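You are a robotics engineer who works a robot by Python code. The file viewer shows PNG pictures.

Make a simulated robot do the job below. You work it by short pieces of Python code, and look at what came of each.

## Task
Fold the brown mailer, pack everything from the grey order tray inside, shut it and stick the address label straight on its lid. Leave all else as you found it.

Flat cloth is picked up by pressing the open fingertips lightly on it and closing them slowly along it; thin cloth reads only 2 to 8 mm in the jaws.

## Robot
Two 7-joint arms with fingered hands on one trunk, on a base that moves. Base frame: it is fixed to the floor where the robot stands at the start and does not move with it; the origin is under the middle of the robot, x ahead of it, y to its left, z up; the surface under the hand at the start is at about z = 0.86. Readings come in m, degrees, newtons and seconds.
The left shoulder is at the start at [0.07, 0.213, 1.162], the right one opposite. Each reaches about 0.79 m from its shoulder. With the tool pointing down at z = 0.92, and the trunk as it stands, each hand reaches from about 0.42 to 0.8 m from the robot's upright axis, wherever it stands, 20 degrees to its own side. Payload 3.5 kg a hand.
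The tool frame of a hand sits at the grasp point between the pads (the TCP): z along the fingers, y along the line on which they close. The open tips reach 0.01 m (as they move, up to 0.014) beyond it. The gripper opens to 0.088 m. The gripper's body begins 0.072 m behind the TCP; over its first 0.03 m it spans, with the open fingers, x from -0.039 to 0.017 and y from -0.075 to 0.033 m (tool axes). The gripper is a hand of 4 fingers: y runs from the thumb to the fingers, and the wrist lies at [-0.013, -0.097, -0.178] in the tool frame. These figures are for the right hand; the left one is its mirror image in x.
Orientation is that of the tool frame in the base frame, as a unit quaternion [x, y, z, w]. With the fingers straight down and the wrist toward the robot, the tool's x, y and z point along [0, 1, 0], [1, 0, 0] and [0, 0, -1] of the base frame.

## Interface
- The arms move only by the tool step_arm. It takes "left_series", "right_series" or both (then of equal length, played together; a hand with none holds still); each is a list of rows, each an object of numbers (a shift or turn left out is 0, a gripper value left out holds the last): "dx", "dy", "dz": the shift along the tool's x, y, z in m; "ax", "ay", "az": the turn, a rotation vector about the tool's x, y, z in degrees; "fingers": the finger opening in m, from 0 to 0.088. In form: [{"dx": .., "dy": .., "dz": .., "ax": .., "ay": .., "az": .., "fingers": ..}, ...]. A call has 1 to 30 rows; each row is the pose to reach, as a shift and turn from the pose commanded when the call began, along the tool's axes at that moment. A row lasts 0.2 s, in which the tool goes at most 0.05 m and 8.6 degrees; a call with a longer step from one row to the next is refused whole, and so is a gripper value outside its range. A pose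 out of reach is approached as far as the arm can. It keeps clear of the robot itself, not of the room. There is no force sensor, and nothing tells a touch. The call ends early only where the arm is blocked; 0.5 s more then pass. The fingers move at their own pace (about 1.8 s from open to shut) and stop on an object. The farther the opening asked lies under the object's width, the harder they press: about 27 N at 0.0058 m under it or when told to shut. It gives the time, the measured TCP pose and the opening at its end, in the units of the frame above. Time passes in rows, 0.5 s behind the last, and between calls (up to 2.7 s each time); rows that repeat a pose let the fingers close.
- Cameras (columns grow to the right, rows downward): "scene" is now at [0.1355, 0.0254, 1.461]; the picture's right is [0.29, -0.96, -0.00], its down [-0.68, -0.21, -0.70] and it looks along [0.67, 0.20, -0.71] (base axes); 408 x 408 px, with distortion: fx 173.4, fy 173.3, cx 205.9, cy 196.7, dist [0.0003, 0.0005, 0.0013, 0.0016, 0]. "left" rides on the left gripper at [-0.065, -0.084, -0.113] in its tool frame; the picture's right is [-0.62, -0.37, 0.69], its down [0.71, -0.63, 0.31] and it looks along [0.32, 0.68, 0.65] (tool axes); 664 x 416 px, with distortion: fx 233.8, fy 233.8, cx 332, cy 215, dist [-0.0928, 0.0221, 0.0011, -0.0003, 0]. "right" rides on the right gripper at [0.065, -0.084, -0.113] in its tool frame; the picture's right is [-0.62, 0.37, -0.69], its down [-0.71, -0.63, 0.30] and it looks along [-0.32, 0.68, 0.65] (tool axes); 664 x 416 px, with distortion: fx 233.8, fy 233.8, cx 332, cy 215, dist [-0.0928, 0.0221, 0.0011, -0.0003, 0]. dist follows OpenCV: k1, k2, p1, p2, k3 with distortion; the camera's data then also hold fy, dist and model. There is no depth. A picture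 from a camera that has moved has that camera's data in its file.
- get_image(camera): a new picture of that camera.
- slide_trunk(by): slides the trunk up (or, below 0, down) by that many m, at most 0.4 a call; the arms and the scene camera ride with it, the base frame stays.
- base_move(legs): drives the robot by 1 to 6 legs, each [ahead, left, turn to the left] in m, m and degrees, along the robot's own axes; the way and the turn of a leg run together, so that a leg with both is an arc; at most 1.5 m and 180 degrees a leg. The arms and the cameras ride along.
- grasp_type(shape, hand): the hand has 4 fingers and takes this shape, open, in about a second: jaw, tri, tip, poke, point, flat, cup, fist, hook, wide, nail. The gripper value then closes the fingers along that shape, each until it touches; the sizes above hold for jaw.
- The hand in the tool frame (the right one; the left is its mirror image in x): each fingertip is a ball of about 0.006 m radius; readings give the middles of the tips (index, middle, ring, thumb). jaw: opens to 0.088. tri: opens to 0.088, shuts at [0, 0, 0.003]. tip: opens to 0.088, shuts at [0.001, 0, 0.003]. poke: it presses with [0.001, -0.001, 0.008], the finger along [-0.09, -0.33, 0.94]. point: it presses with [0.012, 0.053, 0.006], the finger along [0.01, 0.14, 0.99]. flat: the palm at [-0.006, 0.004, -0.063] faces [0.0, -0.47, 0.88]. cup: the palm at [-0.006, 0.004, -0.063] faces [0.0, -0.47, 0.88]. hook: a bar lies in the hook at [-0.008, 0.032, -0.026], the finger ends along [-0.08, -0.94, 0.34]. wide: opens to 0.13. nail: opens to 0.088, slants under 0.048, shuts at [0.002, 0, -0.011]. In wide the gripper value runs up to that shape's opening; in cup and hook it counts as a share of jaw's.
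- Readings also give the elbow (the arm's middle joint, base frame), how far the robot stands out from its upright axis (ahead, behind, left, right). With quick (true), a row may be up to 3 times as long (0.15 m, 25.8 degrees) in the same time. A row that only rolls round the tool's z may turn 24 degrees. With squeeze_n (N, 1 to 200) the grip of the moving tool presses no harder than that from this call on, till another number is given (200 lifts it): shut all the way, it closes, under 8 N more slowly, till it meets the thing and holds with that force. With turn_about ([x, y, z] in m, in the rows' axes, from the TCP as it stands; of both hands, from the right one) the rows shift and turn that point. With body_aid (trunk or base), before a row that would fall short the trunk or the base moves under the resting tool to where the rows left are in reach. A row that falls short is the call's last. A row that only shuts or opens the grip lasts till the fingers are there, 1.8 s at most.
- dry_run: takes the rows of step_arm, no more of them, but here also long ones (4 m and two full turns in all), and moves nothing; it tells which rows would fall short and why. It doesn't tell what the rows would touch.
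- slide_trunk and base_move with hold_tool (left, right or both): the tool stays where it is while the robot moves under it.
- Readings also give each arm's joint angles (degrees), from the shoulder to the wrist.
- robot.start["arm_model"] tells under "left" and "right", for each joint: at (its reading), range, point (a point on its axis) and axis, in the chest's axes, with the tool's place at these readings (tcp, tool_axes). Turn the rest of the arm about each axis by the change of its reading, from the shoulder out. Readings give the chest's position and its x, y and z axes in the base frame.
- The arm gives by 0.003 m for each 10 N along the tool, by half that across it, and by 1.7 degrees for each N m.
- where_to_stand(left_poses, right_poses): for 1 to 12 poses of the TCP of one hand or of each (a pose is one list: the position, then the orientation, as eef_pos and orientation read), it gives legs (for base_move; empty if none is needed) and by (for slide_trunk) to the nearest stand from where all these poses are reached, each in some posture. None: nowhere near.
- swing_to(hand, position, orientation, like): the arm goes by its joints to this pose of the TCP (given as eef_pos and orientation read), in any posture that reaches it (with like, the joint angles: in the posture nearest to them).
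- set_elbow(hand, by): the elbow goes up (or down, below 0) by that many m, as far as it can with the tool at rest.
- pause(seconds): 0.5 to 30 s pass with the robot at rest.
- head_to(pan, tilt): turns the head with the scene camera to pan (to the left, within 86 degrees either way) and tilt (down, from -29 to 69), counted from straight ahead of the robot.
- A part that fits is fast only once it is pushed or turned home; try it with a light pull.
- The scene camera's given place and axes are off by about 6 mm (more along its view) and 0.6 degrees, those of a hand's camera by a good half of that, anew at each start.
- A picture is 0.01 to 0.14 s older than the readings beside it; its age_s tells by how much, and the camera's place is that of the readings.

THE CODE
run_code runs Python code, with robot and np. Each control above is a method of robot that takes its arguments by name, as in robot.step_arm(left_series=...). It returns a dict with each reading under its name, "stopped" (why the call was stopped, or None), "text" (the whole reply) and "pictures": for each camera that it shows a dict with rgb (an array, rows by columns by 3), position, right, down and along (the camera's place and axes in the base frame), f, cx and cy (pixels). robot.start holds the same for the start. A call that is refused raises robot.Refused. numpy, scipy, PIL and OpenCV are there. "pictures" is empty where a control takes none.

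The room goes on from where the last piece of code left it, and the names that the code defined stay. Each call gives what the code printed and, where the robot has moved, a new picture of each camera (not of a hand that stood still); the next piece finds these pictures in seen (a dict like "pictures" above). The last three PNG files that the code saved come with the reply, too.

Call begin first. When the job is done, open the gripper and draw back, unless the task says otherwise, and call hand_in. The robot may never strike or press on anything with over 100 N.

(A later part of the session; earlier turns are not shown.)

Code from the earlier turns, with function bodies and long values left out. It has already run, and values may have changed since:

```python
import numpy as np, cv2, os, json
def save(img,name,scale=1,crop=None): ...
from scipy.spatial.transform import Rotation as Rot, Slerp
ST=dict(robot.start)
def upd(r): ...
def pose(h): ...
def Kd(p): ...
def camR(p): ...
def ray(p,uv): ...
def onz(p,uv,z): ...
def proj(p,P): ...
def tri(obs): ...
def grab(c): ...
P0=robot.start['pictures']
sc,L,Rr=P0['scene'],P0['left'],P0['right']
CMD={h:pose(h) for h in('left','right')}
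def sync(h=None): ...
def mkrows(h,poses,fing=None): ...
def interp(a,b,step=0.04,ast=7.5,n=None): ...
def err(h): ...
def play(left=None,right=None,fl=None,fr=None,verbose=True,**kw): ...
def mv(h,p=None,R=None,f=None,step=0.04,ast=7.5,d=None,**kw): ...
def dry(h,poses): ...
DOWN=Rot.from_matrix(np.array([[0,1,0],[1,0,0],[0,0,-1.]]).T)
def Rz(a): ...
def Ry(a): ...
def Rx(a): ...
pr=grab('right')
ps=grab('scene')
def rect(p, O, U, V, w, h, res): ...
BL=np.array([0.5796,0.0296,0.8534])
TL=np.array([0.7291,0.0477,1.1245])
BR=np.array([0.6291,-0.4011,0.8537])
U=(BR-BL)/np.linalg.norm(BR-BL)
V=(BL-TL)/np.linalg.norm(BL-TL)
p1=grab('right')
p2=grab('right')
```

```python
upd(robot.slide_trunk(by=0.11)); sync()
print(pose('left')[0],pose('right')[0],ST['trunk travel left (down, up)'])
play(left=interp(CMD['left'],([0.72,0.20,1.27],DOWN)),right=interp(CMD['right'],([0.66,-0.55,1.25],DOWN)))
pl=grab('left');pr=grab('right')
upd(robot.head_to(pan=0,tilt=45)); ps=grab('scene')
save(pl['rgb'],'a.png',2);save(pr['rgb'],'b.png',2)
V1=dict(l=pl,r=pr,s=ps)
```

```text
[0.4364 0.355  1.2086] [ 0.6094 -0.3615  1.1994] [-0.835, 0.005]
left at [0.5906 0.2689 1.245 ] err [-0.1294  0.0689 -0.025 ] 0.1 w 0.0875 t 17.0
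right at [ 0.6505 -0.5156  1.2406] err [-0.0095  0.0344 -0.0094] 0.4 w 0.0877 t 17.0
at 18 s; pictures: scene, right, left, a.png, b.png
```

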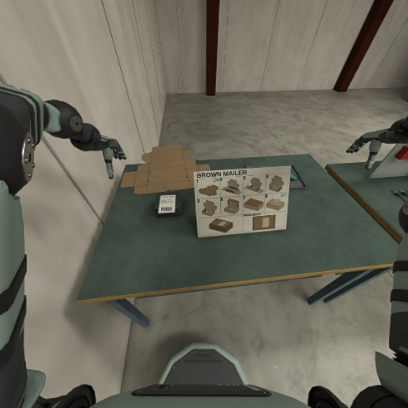

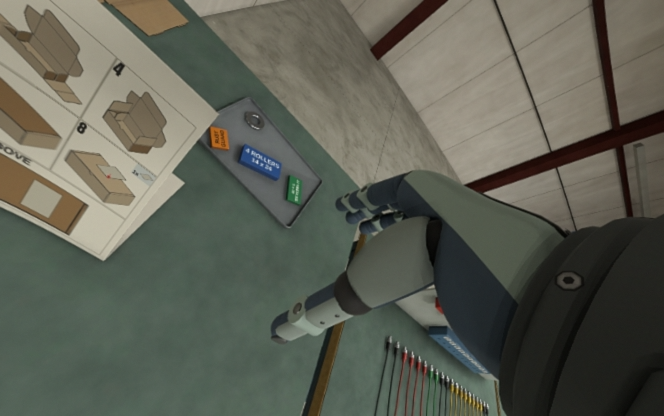

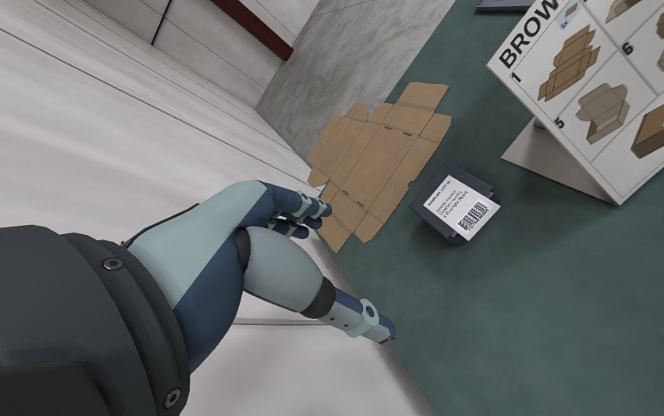

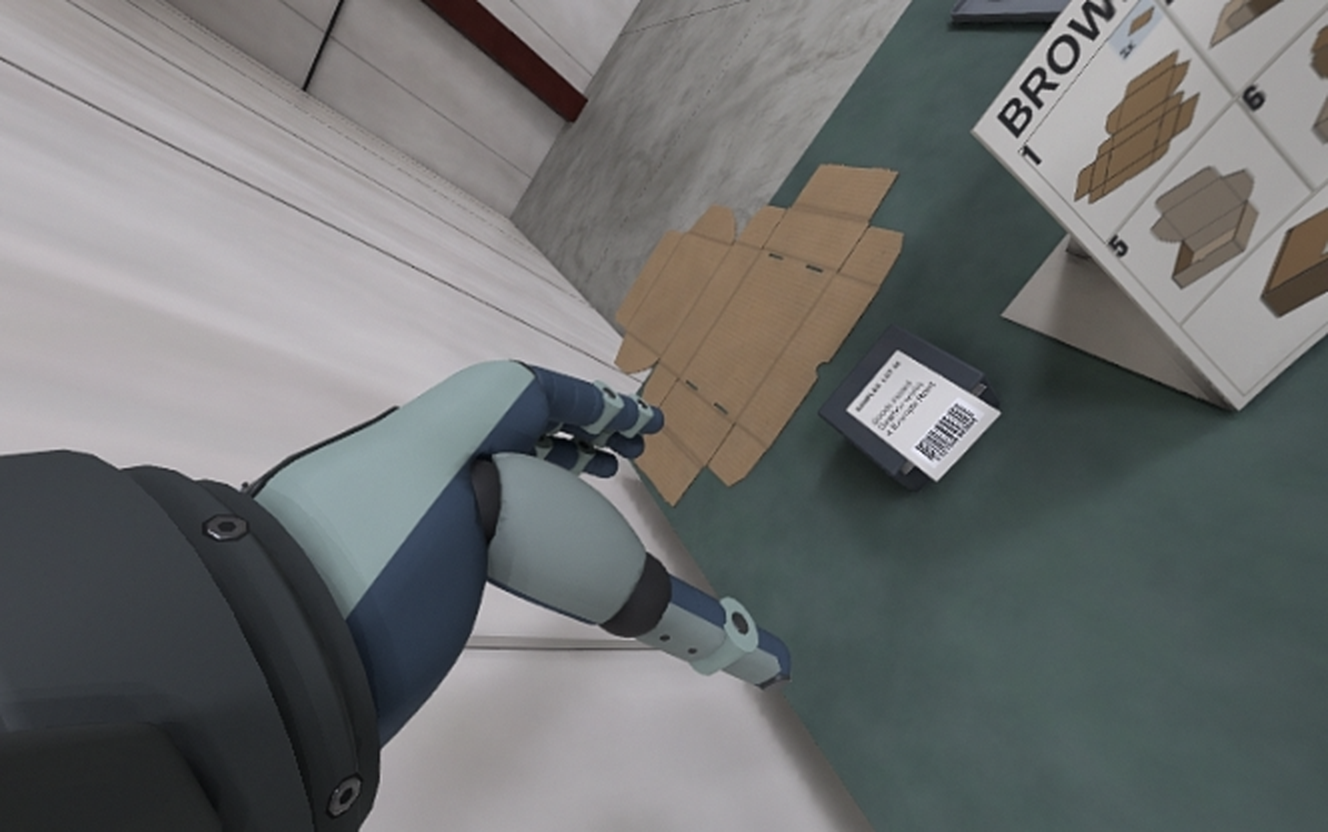

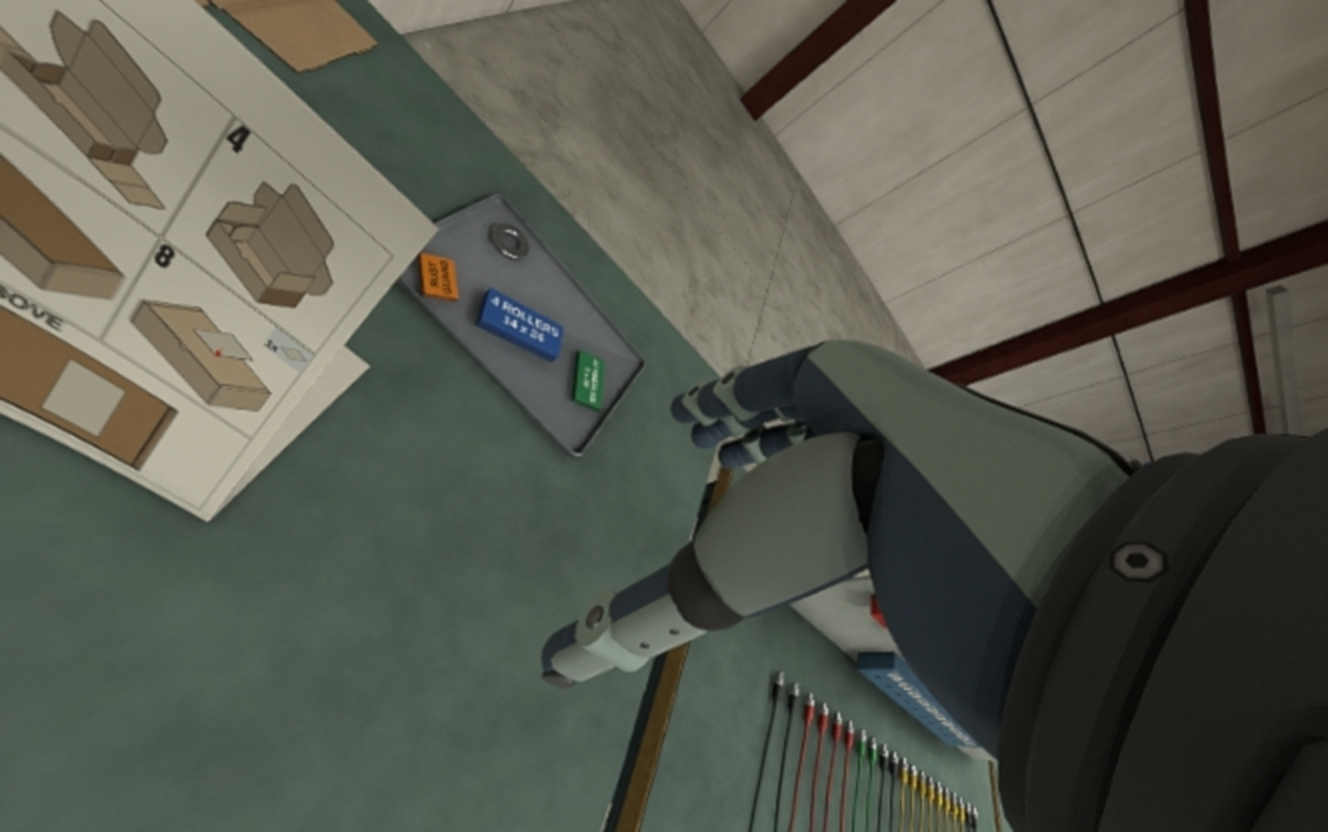

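```python
sync()
ZT=0.854
def top(p,x0,x1,y0,y1,z=None,res=1000,grid=0.1):
    z=ZT if z is None else z
    im=rect(p,[x1,y1,z],[0,-1,0],[-1,0,0],y1-y0,x1-x0,res).copy()
    if grid:
        for x in np.arange(np.ceil(x0/grid)*grid,x1,grid):
            v=int((x1-x)*res); cv2.line(im,(0,v),(12,v),(255,255,0),1); cv2.putText(im,'%.2f'%x,(14,v+4),0,0.4,(255,255,0),1)
            for y in np.arange(np.ceil(y0/grid)*grid,y1,grid):
                u=int((y1-y)*res); cv2.drawMarker(im,(u,v),(255,255,0),cv2.MARKER_CROSS,7,1)
        for y in np.arange(np.ceil(y0/grid)*grid,y1,grid):
            u=int((y1-y)*res); cv2.putText(im,'%.2f'%y,(u-15,12),0,0.4,(255,255,0),1)
    return im
save(top(V1['l'],0.5,1.5,-0.4,0.7,res=1200),'a.png')
save(top(V1['r'],0.3,1.4,-1.1,0.1,res=1000),'b.png')
save(top(V1['s'],0.2,1.5,-1.2,0.7,res=700),'c.png')
```

```text
at 18 s; pictures: a.png, b.png, c.png
```

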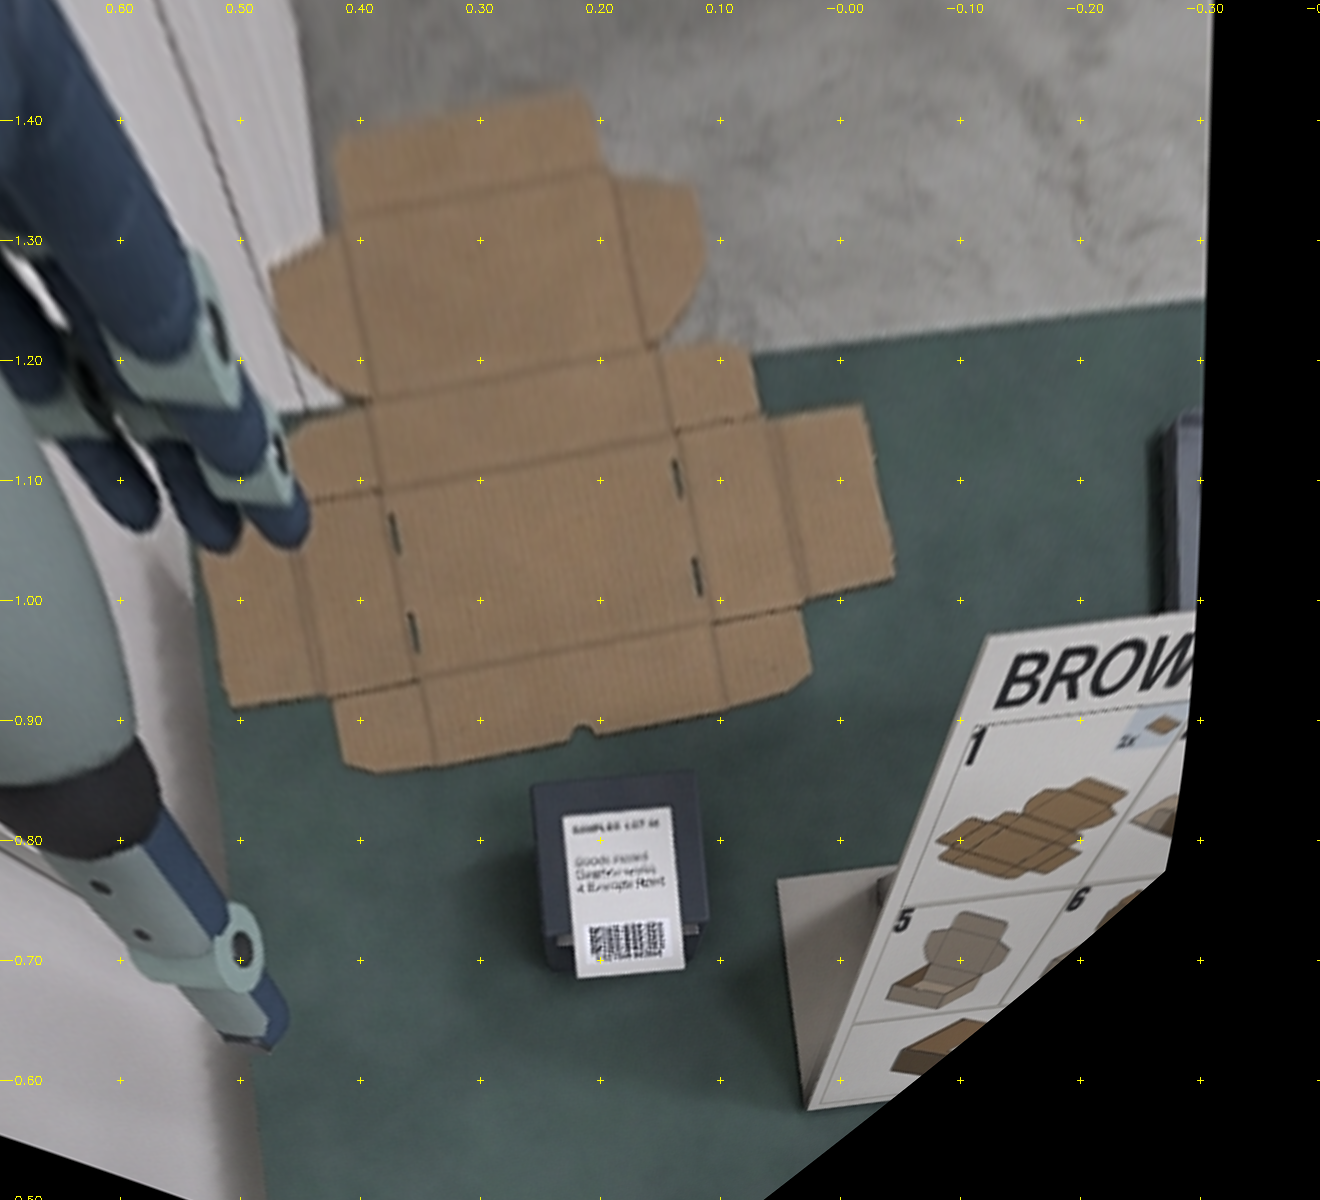

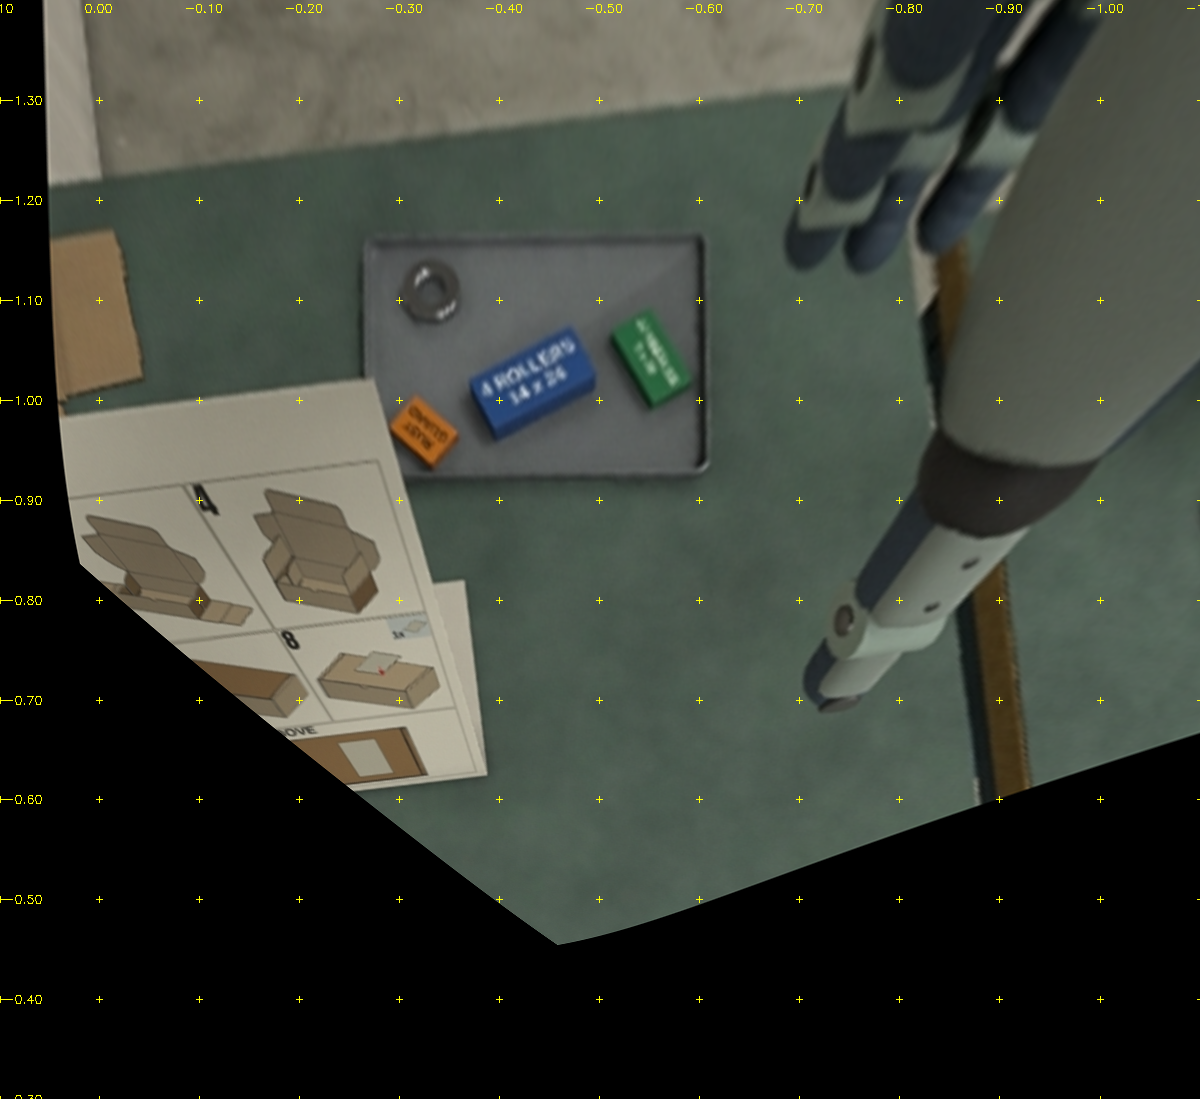

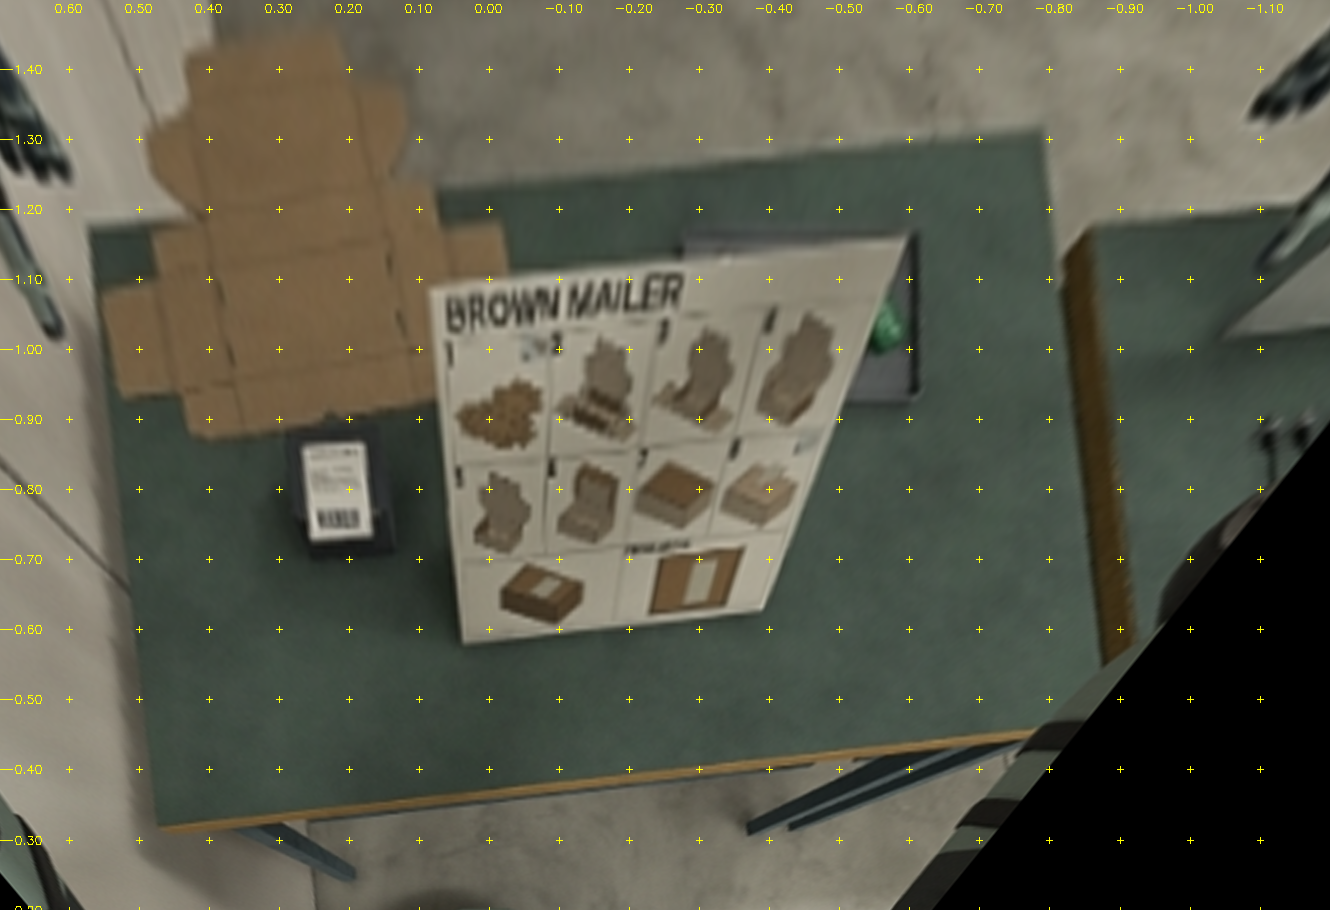

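```python
AM=robot.start['arm_model']
def chest():
    return np.array(ST['chest position'],float), np.array(ST['chest axes'],float).T
def fk_c(h,q,allpts=False):
    m=AM[h]; R=np.eye(3); t=np.zeros(3); pts=[]; axs=[]
    for i in range(7):
        a=np.array(m['axis'][i],float); a/=np.linalg.norm(a); p=np.array(m['point'][i],float)
        pts.append(R@p+t); axs.append(R@a)
        Ri=Rot.from_rotvec(a*np.radians(q[i]-m['at'][i])).as_matrix()
        t=R@(p-Ri@p)+t; R=R@Ri
    P=R@np.array(m['tcp'])+t; M=R@np.array(m['tool_axes']).T
    return (P,M,np.array(pts),np.array(axs)) if allpts else (P,M)
def fk(h,q,ch=None):
    c,C=ch or chest(); P,M,pts,_=fk_c(h,q,True); return c+C@P, C@M, pts@C.T+c
for h in('left','right'):
    P,M,pts=fk(h,ST[h+'_joint angles']); print(h,P,pose(h)[0],pts[3],ST[h+'_elbow'],ST[h+'_joint angles'])
print(ST['chest axes'])
_play=play
def play(left=None,right=None,fl=None,fr=None,verbose=True,**kw):
    S={'left':left,'right':right}; F={'left':fl,'right':fr}
    n=max(len(x) for x in S.values() if x)
    for h in S:
        if S[h]:
            S[h]=list(S[h])+[S[h][-1]]*(n-len(S[h]))
            f=F[h]
            if f is not None:
                f=list(f) if hasattr(f,'__len__') else [f]*n
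                F[h]=f+[f[-1]]*(n-len(f))
    ok=True
    for i in range(0,n,30):
        a={h+'_series':mkrows(h,S[h][i:i+30],None if F[h] is None else F[h][i:i+30]) for h in S if S[h]}
        r=upd(robot.step_arm(**a,**kw))
        for h in S:
            if S[h]:
                q=S[h][min(i+29,n-1)]; CMD[h]=(np.array(q[0],float),q[1])
        extra=[l for l in r['text'].split('\n') if l.split(':')[0] not in robot.start]
        if extra: print('MSG',extra)
        if r['stopped'] or any('short' in l for l in extra):
            print('STOPPED:',r['stopped']); ok=False
            for h in S:
                if S[h]: print(h,'err',err(h)); sync(h)
            break
    if verbose:
        for h in S:
            if S[h]: e=err(h); print(h,'at',pose(h)[0],'err',e[0],round(e[1],1),'w',ST[h+'_gripper_width'],'t',ST['clock'])
    r['ok']=ok
    return r
r=play(left=interp(CMD['left'],([0.42,0.22,1.17],DOWN)),right=interp(CMD['right'],([0.42,-0.22,1.2],DOWN)))
print(r['text'])
```

```text
left [0.5888 0.2669 1.2472] [0.591  0.2686 1.2447] [0.246  0.1666 1.5053] [0.2417, 0.1716, 1.5038] [148.2, -11.7, -35.7, 88.3, -40.6, -21.9, 13.7]
right [ 0.6483 -0.5174  1.2415] [ 0.6508 -0.516   1.2402] [ 0.3109 -0.3721  1.3472] [0.3091, -0.3726, 1.3456] [114.8, 32.8, 7.7, 12.4, 2.4, -66.9, -35.6]
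[[1.0, 0.0, -0.0037], [0.0, 1.0, 0.0012], [0.0037, -0.0012, 1.0]]
MSG ["left joints allow a turn about the tool's z of: [200.0, -190.0]", "right joints allow a turn about the tool's z of: [140.0, -200.0]"]
left at [0.4224 0.2212 1.169 ] err [ 0.0024  0.0012 -0.001 ] 0.1 w 0.0875 t 23.6
right at [ 0.4157 -0.2195  1.2051] err [-0.0043  0.0005  0.0051] 0.3 w 0.0877 t 23.6
clock: 23.6
left_eef_pos: [0.4224, 0.2212, 1.169]
left_orientation: [0.707, 0.708, 0.0, 0.0]
left_gripper_width: 0.0875
left_shape: jaw
left_fingertips: [[-0.0052, 0.0486, 0.0022], [0.0087, 0.0499, 0.0038], [0.0229, 0.0498, -0.0006], [0.0002, -0.0493, 0.0007]]
left_joint angles: [151.5, 52.3, 52.9, 137.2, 67.6, 2.2, -10.3]
left_elbow: [0.1808, 0.4315, 1.4396]
right_eef_pos: [0.4157, -0.2195, 1.2051]
right_orientation: [0.707, 0.707, -0.001, -0.002]
right_gripper_width: 0.0877
right_shape: jaw
right_fingertips: [[0.0052, 0.0493, 0.0016], [-0.0098, 0.0504, 0.0028], [-0.0228, 0.0507, -0.0012], [-0.0001, -0.0504, 0.0014]]
right_joint angles: [158.5, 50.6, 53.1, 135.6, 68.2, -5.7, -10.2]
right_elbow: [0.1593, -0.425, 1.4566]
left joints allow a turn about the tool's z of: [200.0, -190.0]
right joints allow a turn about the tool's z of: [140.0, -200.0]
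trunk travel left (down, up): [-0.835, 0.005]
robot x, y, heading: [0.0026, 0.0014, 0.2]
stands out: [0.486, 0.265, 0.505, 0.499]
chest position: [0.0021, -0.0001, 1.2724]
chest axes: [[1.0, 0.0, -0.0022], [0.0, 1.0, -0.0003], [0.0022, 0.0003, 1.0]]
head pan, tilt: [0.0, 45.1]
at 24 s; pictures: scene, right, left
```

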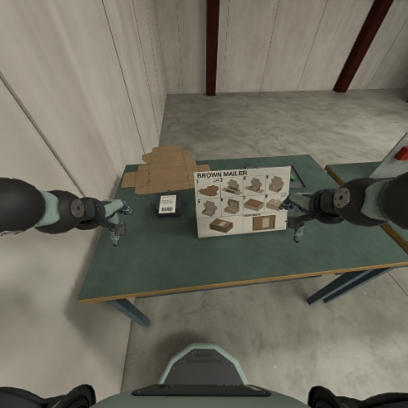

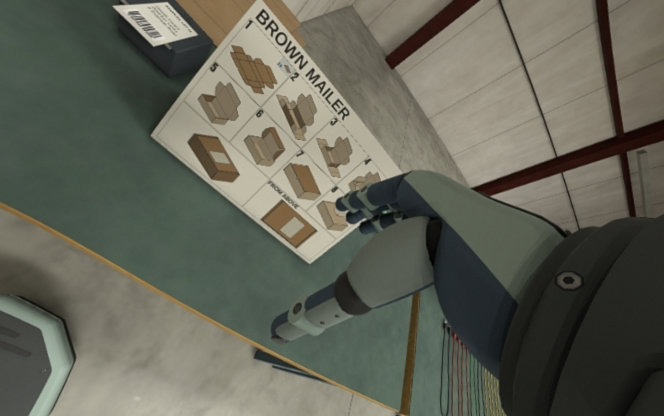

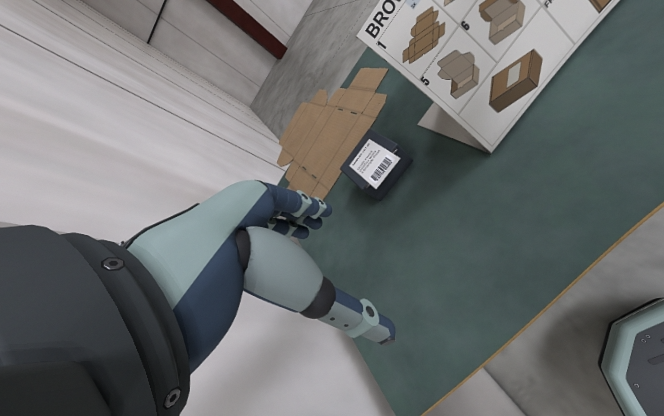

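```python
ps=seen['scene']
print(onz(ps,[(128,340),(122,385),(166,95)],0))
def bm(legs,**kw):
    r=upd(robot.base_move(legs=legs,**kw)); sync()
    extra=[l for l in r['text'].split('\n') if l.split(':')[0] not in robot.start and 'joints allow' not in l]
    print('base',ST['robot x, y, heading'],r['stopped'],extra,ST['stands out'],ST['clock']); return r
bm([[0,-0.35,0]])
pics=[]
for pan,tilt in [(-85,25),(-40,15)]:
    upd(robot.head_to(pan=pan,tilt=tilt)); pics.append(grab('scene'))
save(np.hstack([p['rgb'] for p in pics]),'a.png',2)
```

```text
[[0.2833 0.548  0.    ]
 [0.0706 0.5176 0.    ]
 [6.1069 1.2327 0.    ]]
base [0.001, -0.3449, -0.1] None [] [0.486, 0.265, 0.504, 0.501] 26.6
at 30 s; pictures: scene, right, left, a.png
```

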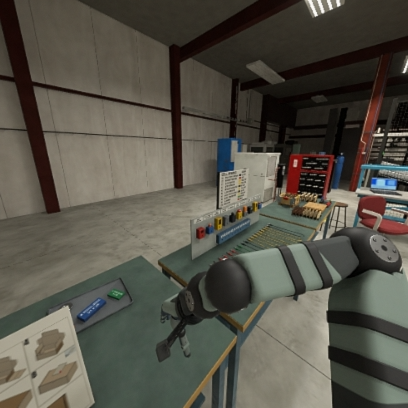

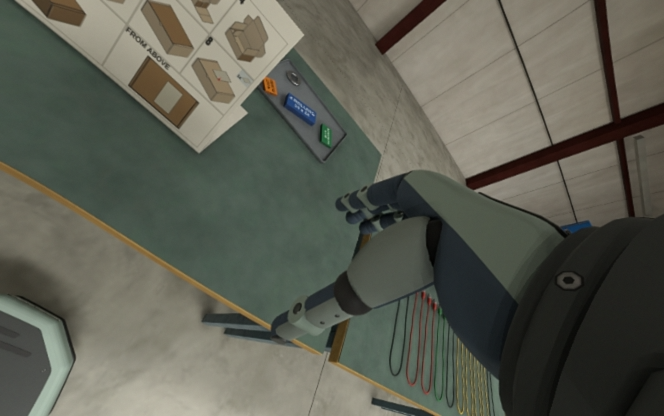

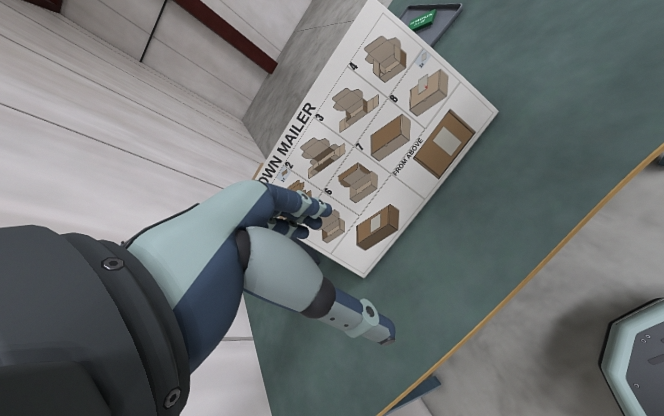

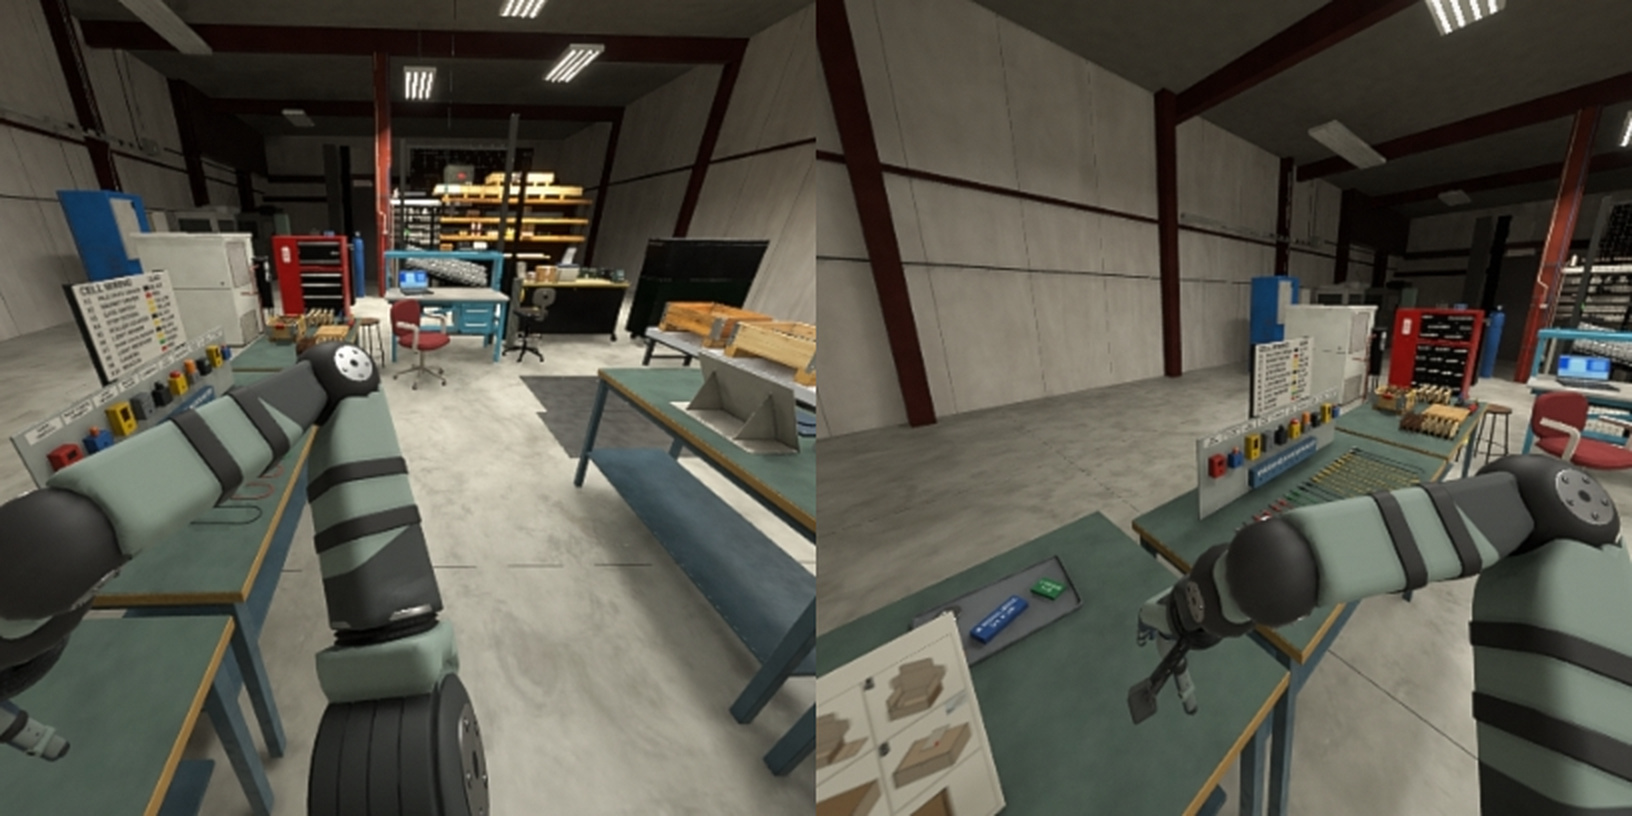

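```python
p=pics[0]
print('opp bench',onz(p,[(300,184),(408,262)],0.88), 'legs',onz(p,[(290,243),(371,360)],0))
print('bench2',onz(p,[(122,300),(176,162)],0.88),'stool',onz(p,[(185,192)],0),'chair',onz(p,[(210,193)],0))
for q in ([10,10,0,110,0,0,0],[0,8,0,120,0,0,0],[20,8,10,125,0,0,0],[20,8,-10,125,0,0,0],[20,8,0,125,0,30,0],[20,8,0,125,30,0,0]):
    for h in('left','right'):
        P,M,pts=fk_c(h,q,True)[:3]; print(h,q,P,'z',M[:,2],'y',M[:,1],'elb',pts[3])
```

```text
opp bench [[-0.8722 -2.4382  0.88  ]
 [-0.9771 -1.2494  0.88  ]] legs [[-0.9396 -2.4542  0.    ]
 [-1.0742 -1.1904  0.    ]]
bench2 [[ 0.4655 -0.9003  0.88  ]
 [ 0.8315 -3.3493  0.88  ]] stool [[ 0.8609 -4.0741  0.    ]] chair [[ 0.2797 -4.0695  0.    ]]
left [10, 10, 0, 110, 0, 0, 0] [-0.3965  0.2218 -0.2102] z [-0.6818 -0.1457  0.7169] y [-0.7309  0.0947 -0.6758] elb [ 0.0895  0.2637 -0.2907]
right [10, 10, 0, 110, 0, 0, 0] [-0.3964 -0.2226 -0.2104] z [-0.6817  0.1453  0.717 ] y [-0.731  -0.0942 -0.6759] elb [ 0.0896 -0.2644 -0.2909]
left [0, 8, 0, 120, 0, 0, 0] [-0.3897  0.2065 -0.0495] z [-0.3932 -0.1283  0.9105] y [-0.9194  0.0544 -0.3894] elb [ 0.0386  0.2536 -0.2919]
right [0, 8, 0, 120, 0, 0, 0] [-0.3896 -0.2074 -0.0496] z [-0.3932  0.1277  0.9106] y [-0.9195 -0.0542 -0.3894] elb [ 0.0387 -0.2543 -0.292 ]
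left [20, 8, 10, 125, 0, 0, 0] [-0.3239  0.1272 -0.1676] z [-0.6077 -0.1856  0.7722] y [-0.7659 -0.1204 -0.6316] elb [ 0.1409  0.2486 -0.2844]
right [20, 8, 10, 125, 0, 0, 0] [-0.3238 -0.1279 -0.1677] z [-0.6076  0.1852  0.7724] y [-0.7659  0.1209 -0.6315] elb [ 0.141  -0.2493 -0.2845]
left [20, 8, -10, 125, 0, 0, 0] [-0.3352  0.2762 -0.1494] z [-0.6128 -0.0793  0.7863] y [-0.7817  0.2067 -0.5884] elb [ 0.1405  0.2585 -0.2831]
right [20, 8, -10, 125, 0, 0, 0] [-0.3352 -0.277  -0.1496] z [-0.6128  0.0789  0.7863] y [-0.7818 -0.2062 -0.5885] elb [ 0.1405 -0.2592 -0.2832]
left [20, 8, 0, 125, 0, 30, 0] [-0.351   0.2144 -0.2637] z [-0.926  -0.0931  0.3659] y [-0.3745  0.1036 -0.9214] elb [ 0.1403  0.2536 -0.2839]
right [20, 8, 0, 125, 0, 30, 0] [-0.351  -0.2151 -0.2638] z [-0.926  0.093  0.366] y [-0.3746 -0.103  -0.9215] elb [ 0.1403 -0.2543 -0.284 ]
left [20, 8, 0, 125, 30, 0, 0] [-0.3132  0.3406 -0.1503] z [-0.5305  0.2715  0.803 ] y [-0.724   0.3476 -0.5958] elb [ 0.1403  0.2536 -0.2839]
right [20, 8, 0, 125, 30, 0, 0] [-0.3131 -0.3413 -0.1505] z [-0.5305 -0.272   0.8029] y [-0.7241 -0.3471 -0.5961] elb [ 0.1403 -0.2543 -0.284 ]
at 30 s; pictures: none, as the robot has not moved
```

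```python
for q in ([165,5,0,125,0,0,0],[160,0,0,135,0,0,0],[165,0,0,138,0,-20,0]):
    P,M,pts=fk('left',q); print(q,P,'z',M[:,2],'y',M[:,1],'elb',pts[3])
bm([[-0.27,-0.1,0],[0,0,-83.6]])
def swingq(h,q):
    P,M,_=fk(h,q); r=upd(robot.swing_to(hand=h,position=P.tolist(),orientation=Rot.from_matrix(M).as_quat().tolist(),like=list(q))); sync(h)
    print(h,r['stopped'],ST[h+'_joint angles'],ST['stands out']); return r
for h in('left','right'): swingq(h,[160,3,0,132,0,-10,0])
upd(robot.head_to(pan=0,tilt=25)); save(grab('scene')['rgb'],'a.png',2.5)
```

```text
[165, 5, 0, 125, 0, 0, 0] [ 0.4909 -0.144   1.1704] z [ 0.0538 -0.0823 -0.9952] y [0.9983 0.0256 0.0519] elb [ 0.173  -0.1066  1.5471]
[160, 0, 0, 135, 0, 0, 0] [ 0.4055 -0.1449  1.09  ] z [-0.2073  0.0009 -0.9783] y [ 0.9783 -0.0011 -0.2073] elb [ 0.197  -0.1323  1.5381]
[165, 0, 0, 138, 0, -20, 0] [ 0.3277 -0.1448  1.0971] z [-0.4994  0.0012 -0.8664] y [ 0.8664 -0.0008 -0.4994] elb [ 0.1732 -0.1323  1.5482]
base [-0.2763, -0.4447, -85.1] None [] [0.486, 0.265, 0.504, 0.5] 35.6
left None [160.6, 3.6, 0.4, 132.5, 0.7, -10.1, 0.0] [0.479, 0.265, 0.278, 0.5]
right None [160.5, 3.2, 0.0, 132.5, 0.1, -9.9, -0.2] [0.468, 0.265, 0.279, 0.277]
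at 42 s; pictures: scene, right, left, a.png
```

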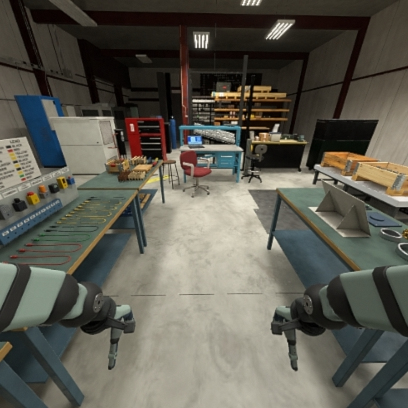

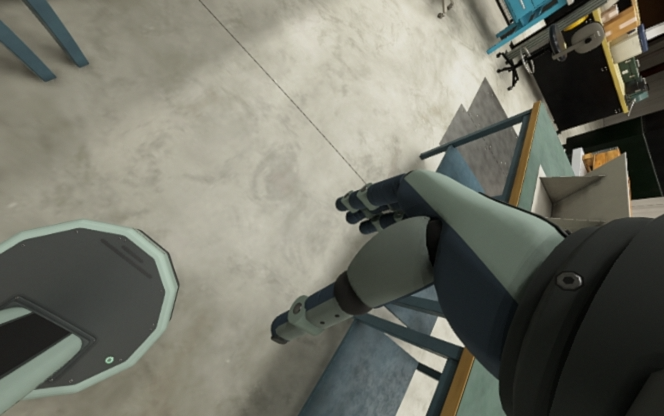

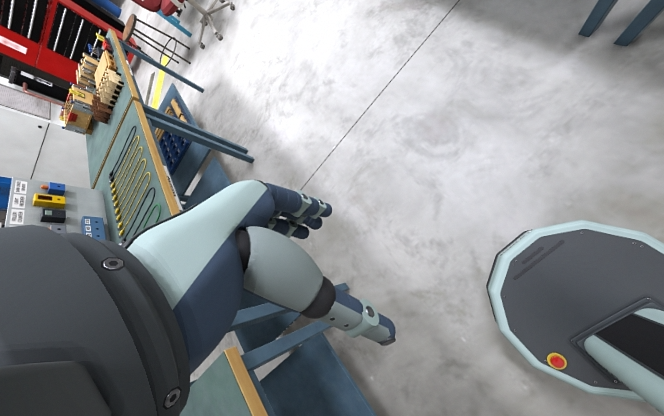

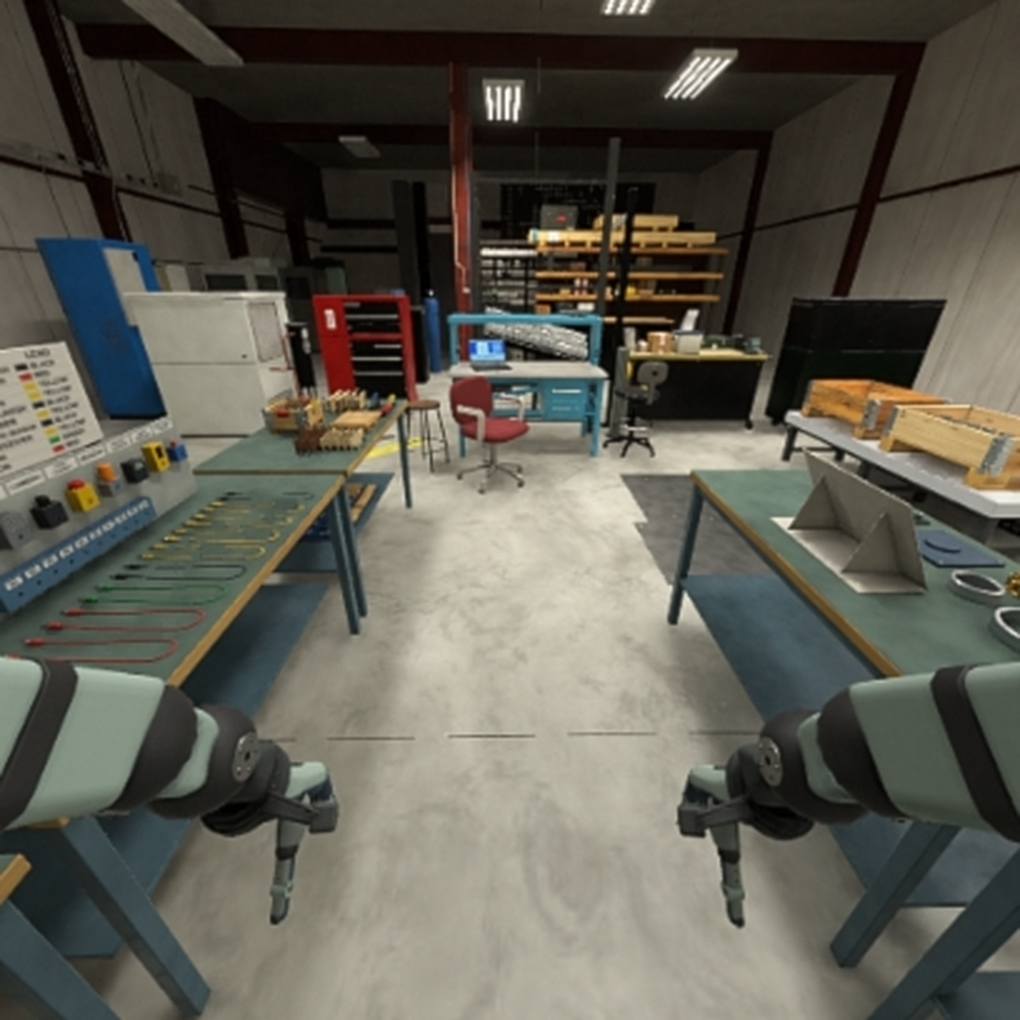

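```python
bm([[1.2,0,1.5],[1.0,0,0]])
pics=[]
for pan,tilt in [(60,35),(15,35)]:
    upd(robot.head_to(pan=pan,tilt=tilt)); pics.append(grab('scene'))
save(np.hstack([p['rgb'] for p in pics]),'a.png',2)
save(top(pics[1],-1.5,3.5,-7,-2,z=0,res=200,grid=0.5),'b.png')
```

```text
base [-0.0585, -2.625, -83.5] None [] [0.468, 0.265, 0.279, 0.277] 55.0
at 58 s; pictures: scene, right, left, a.png, b.png
```

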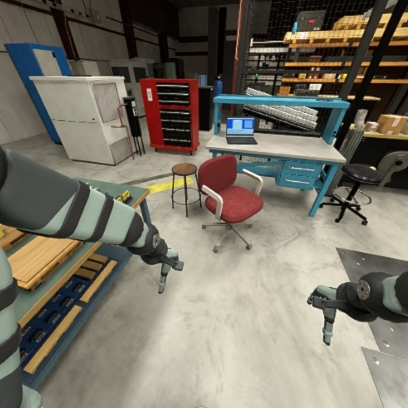

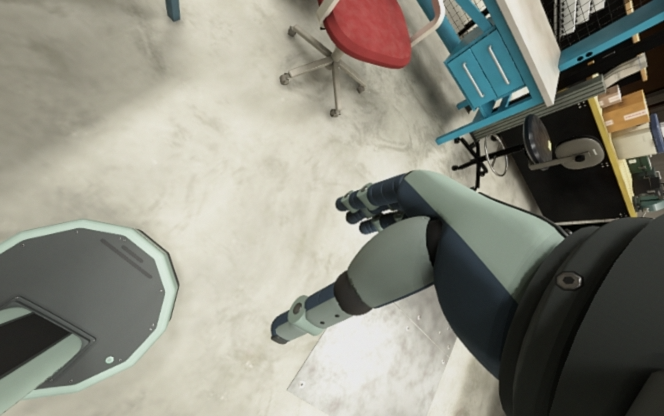

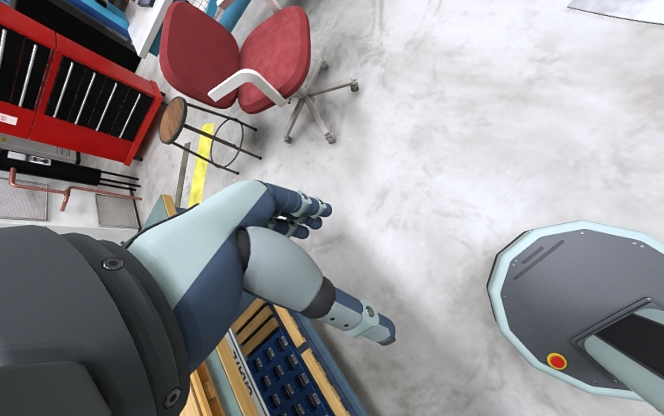

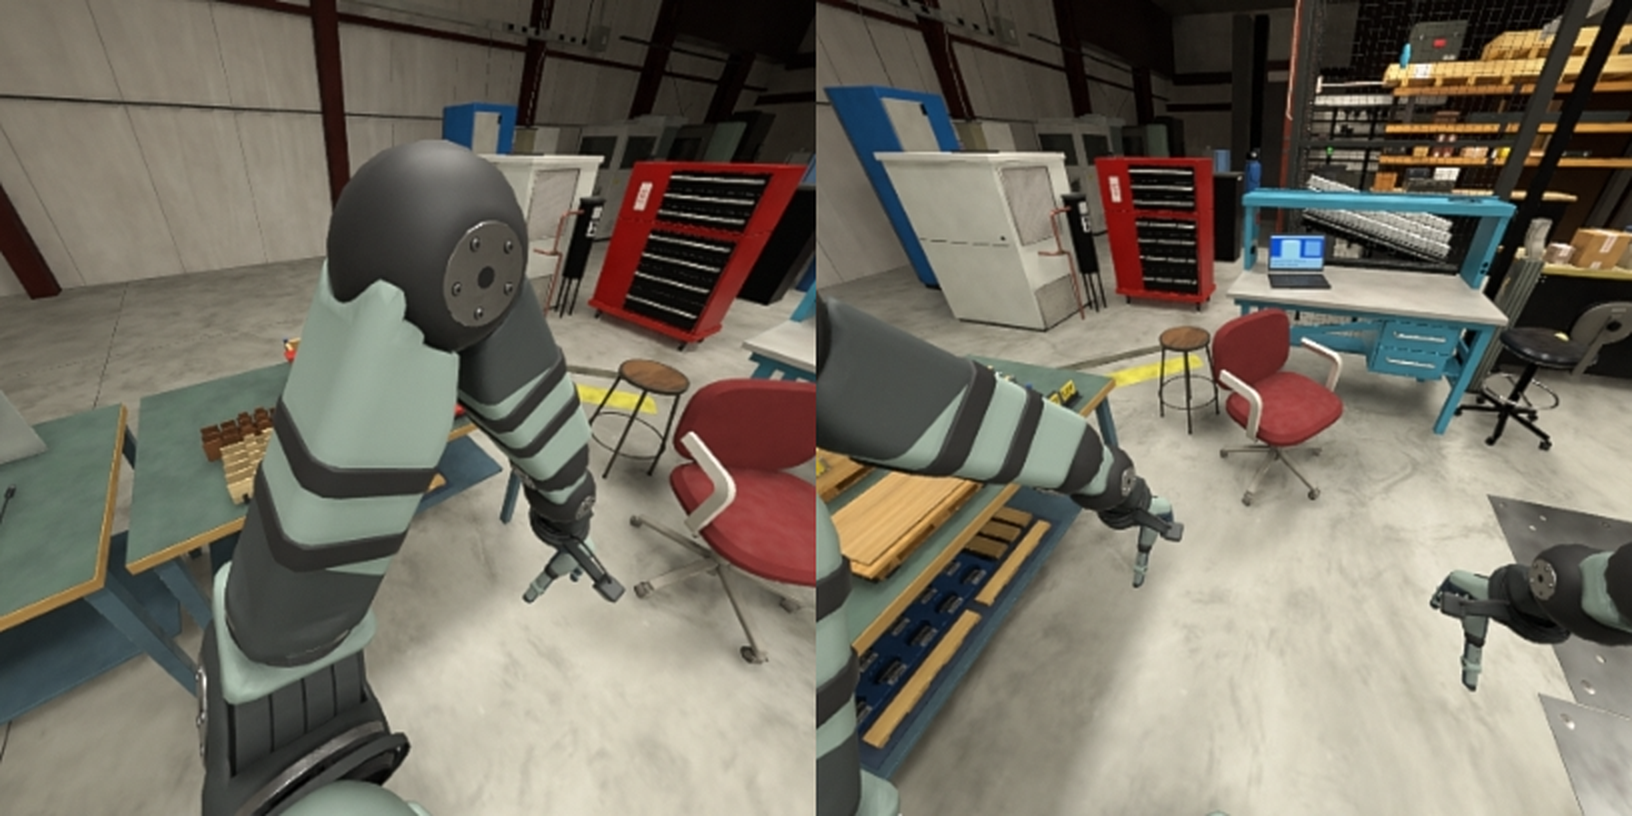

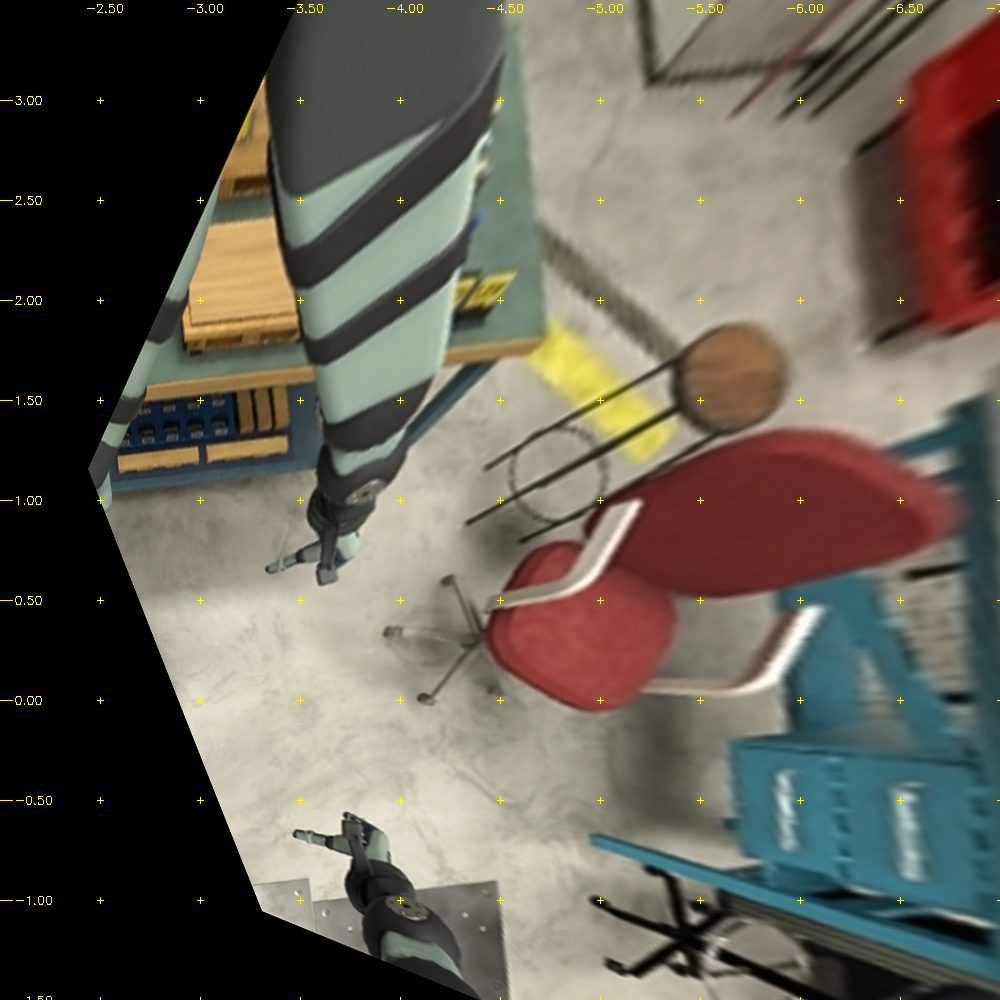

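```python
A1=dict(s=pics[1],s2=pics[0],l=grab('left'),r=grab('right'))
bm([[0.5,0.05,0],[0,0,35]])
upd(robot.head_to(pan=0,tilt=50)); A2=dict(s=grab('scene'),l=grab('left'),r=grab('right'))
save(top(A2['s'],-0.8,2.2,-5.6,-2.8,z=0,res=350,grid=0.25),'a.png')
save(top(A2['r'],-0.8,2.2,-5.6,-2.8,z=0,res=350,grid=0.25),'b.png')
save(top(A2['l'],-0.8,2.2,-5.6,-2.8,z=0,res=350,grid=0.25),'c.png')
```

```text
base [0.0468, -3.1208, -48.3] None [] [0.468, 0.265, 0.281, 0.275] 63.3
at 64 s; pictures: scene, right, left, a.png, b.png, c.png
```

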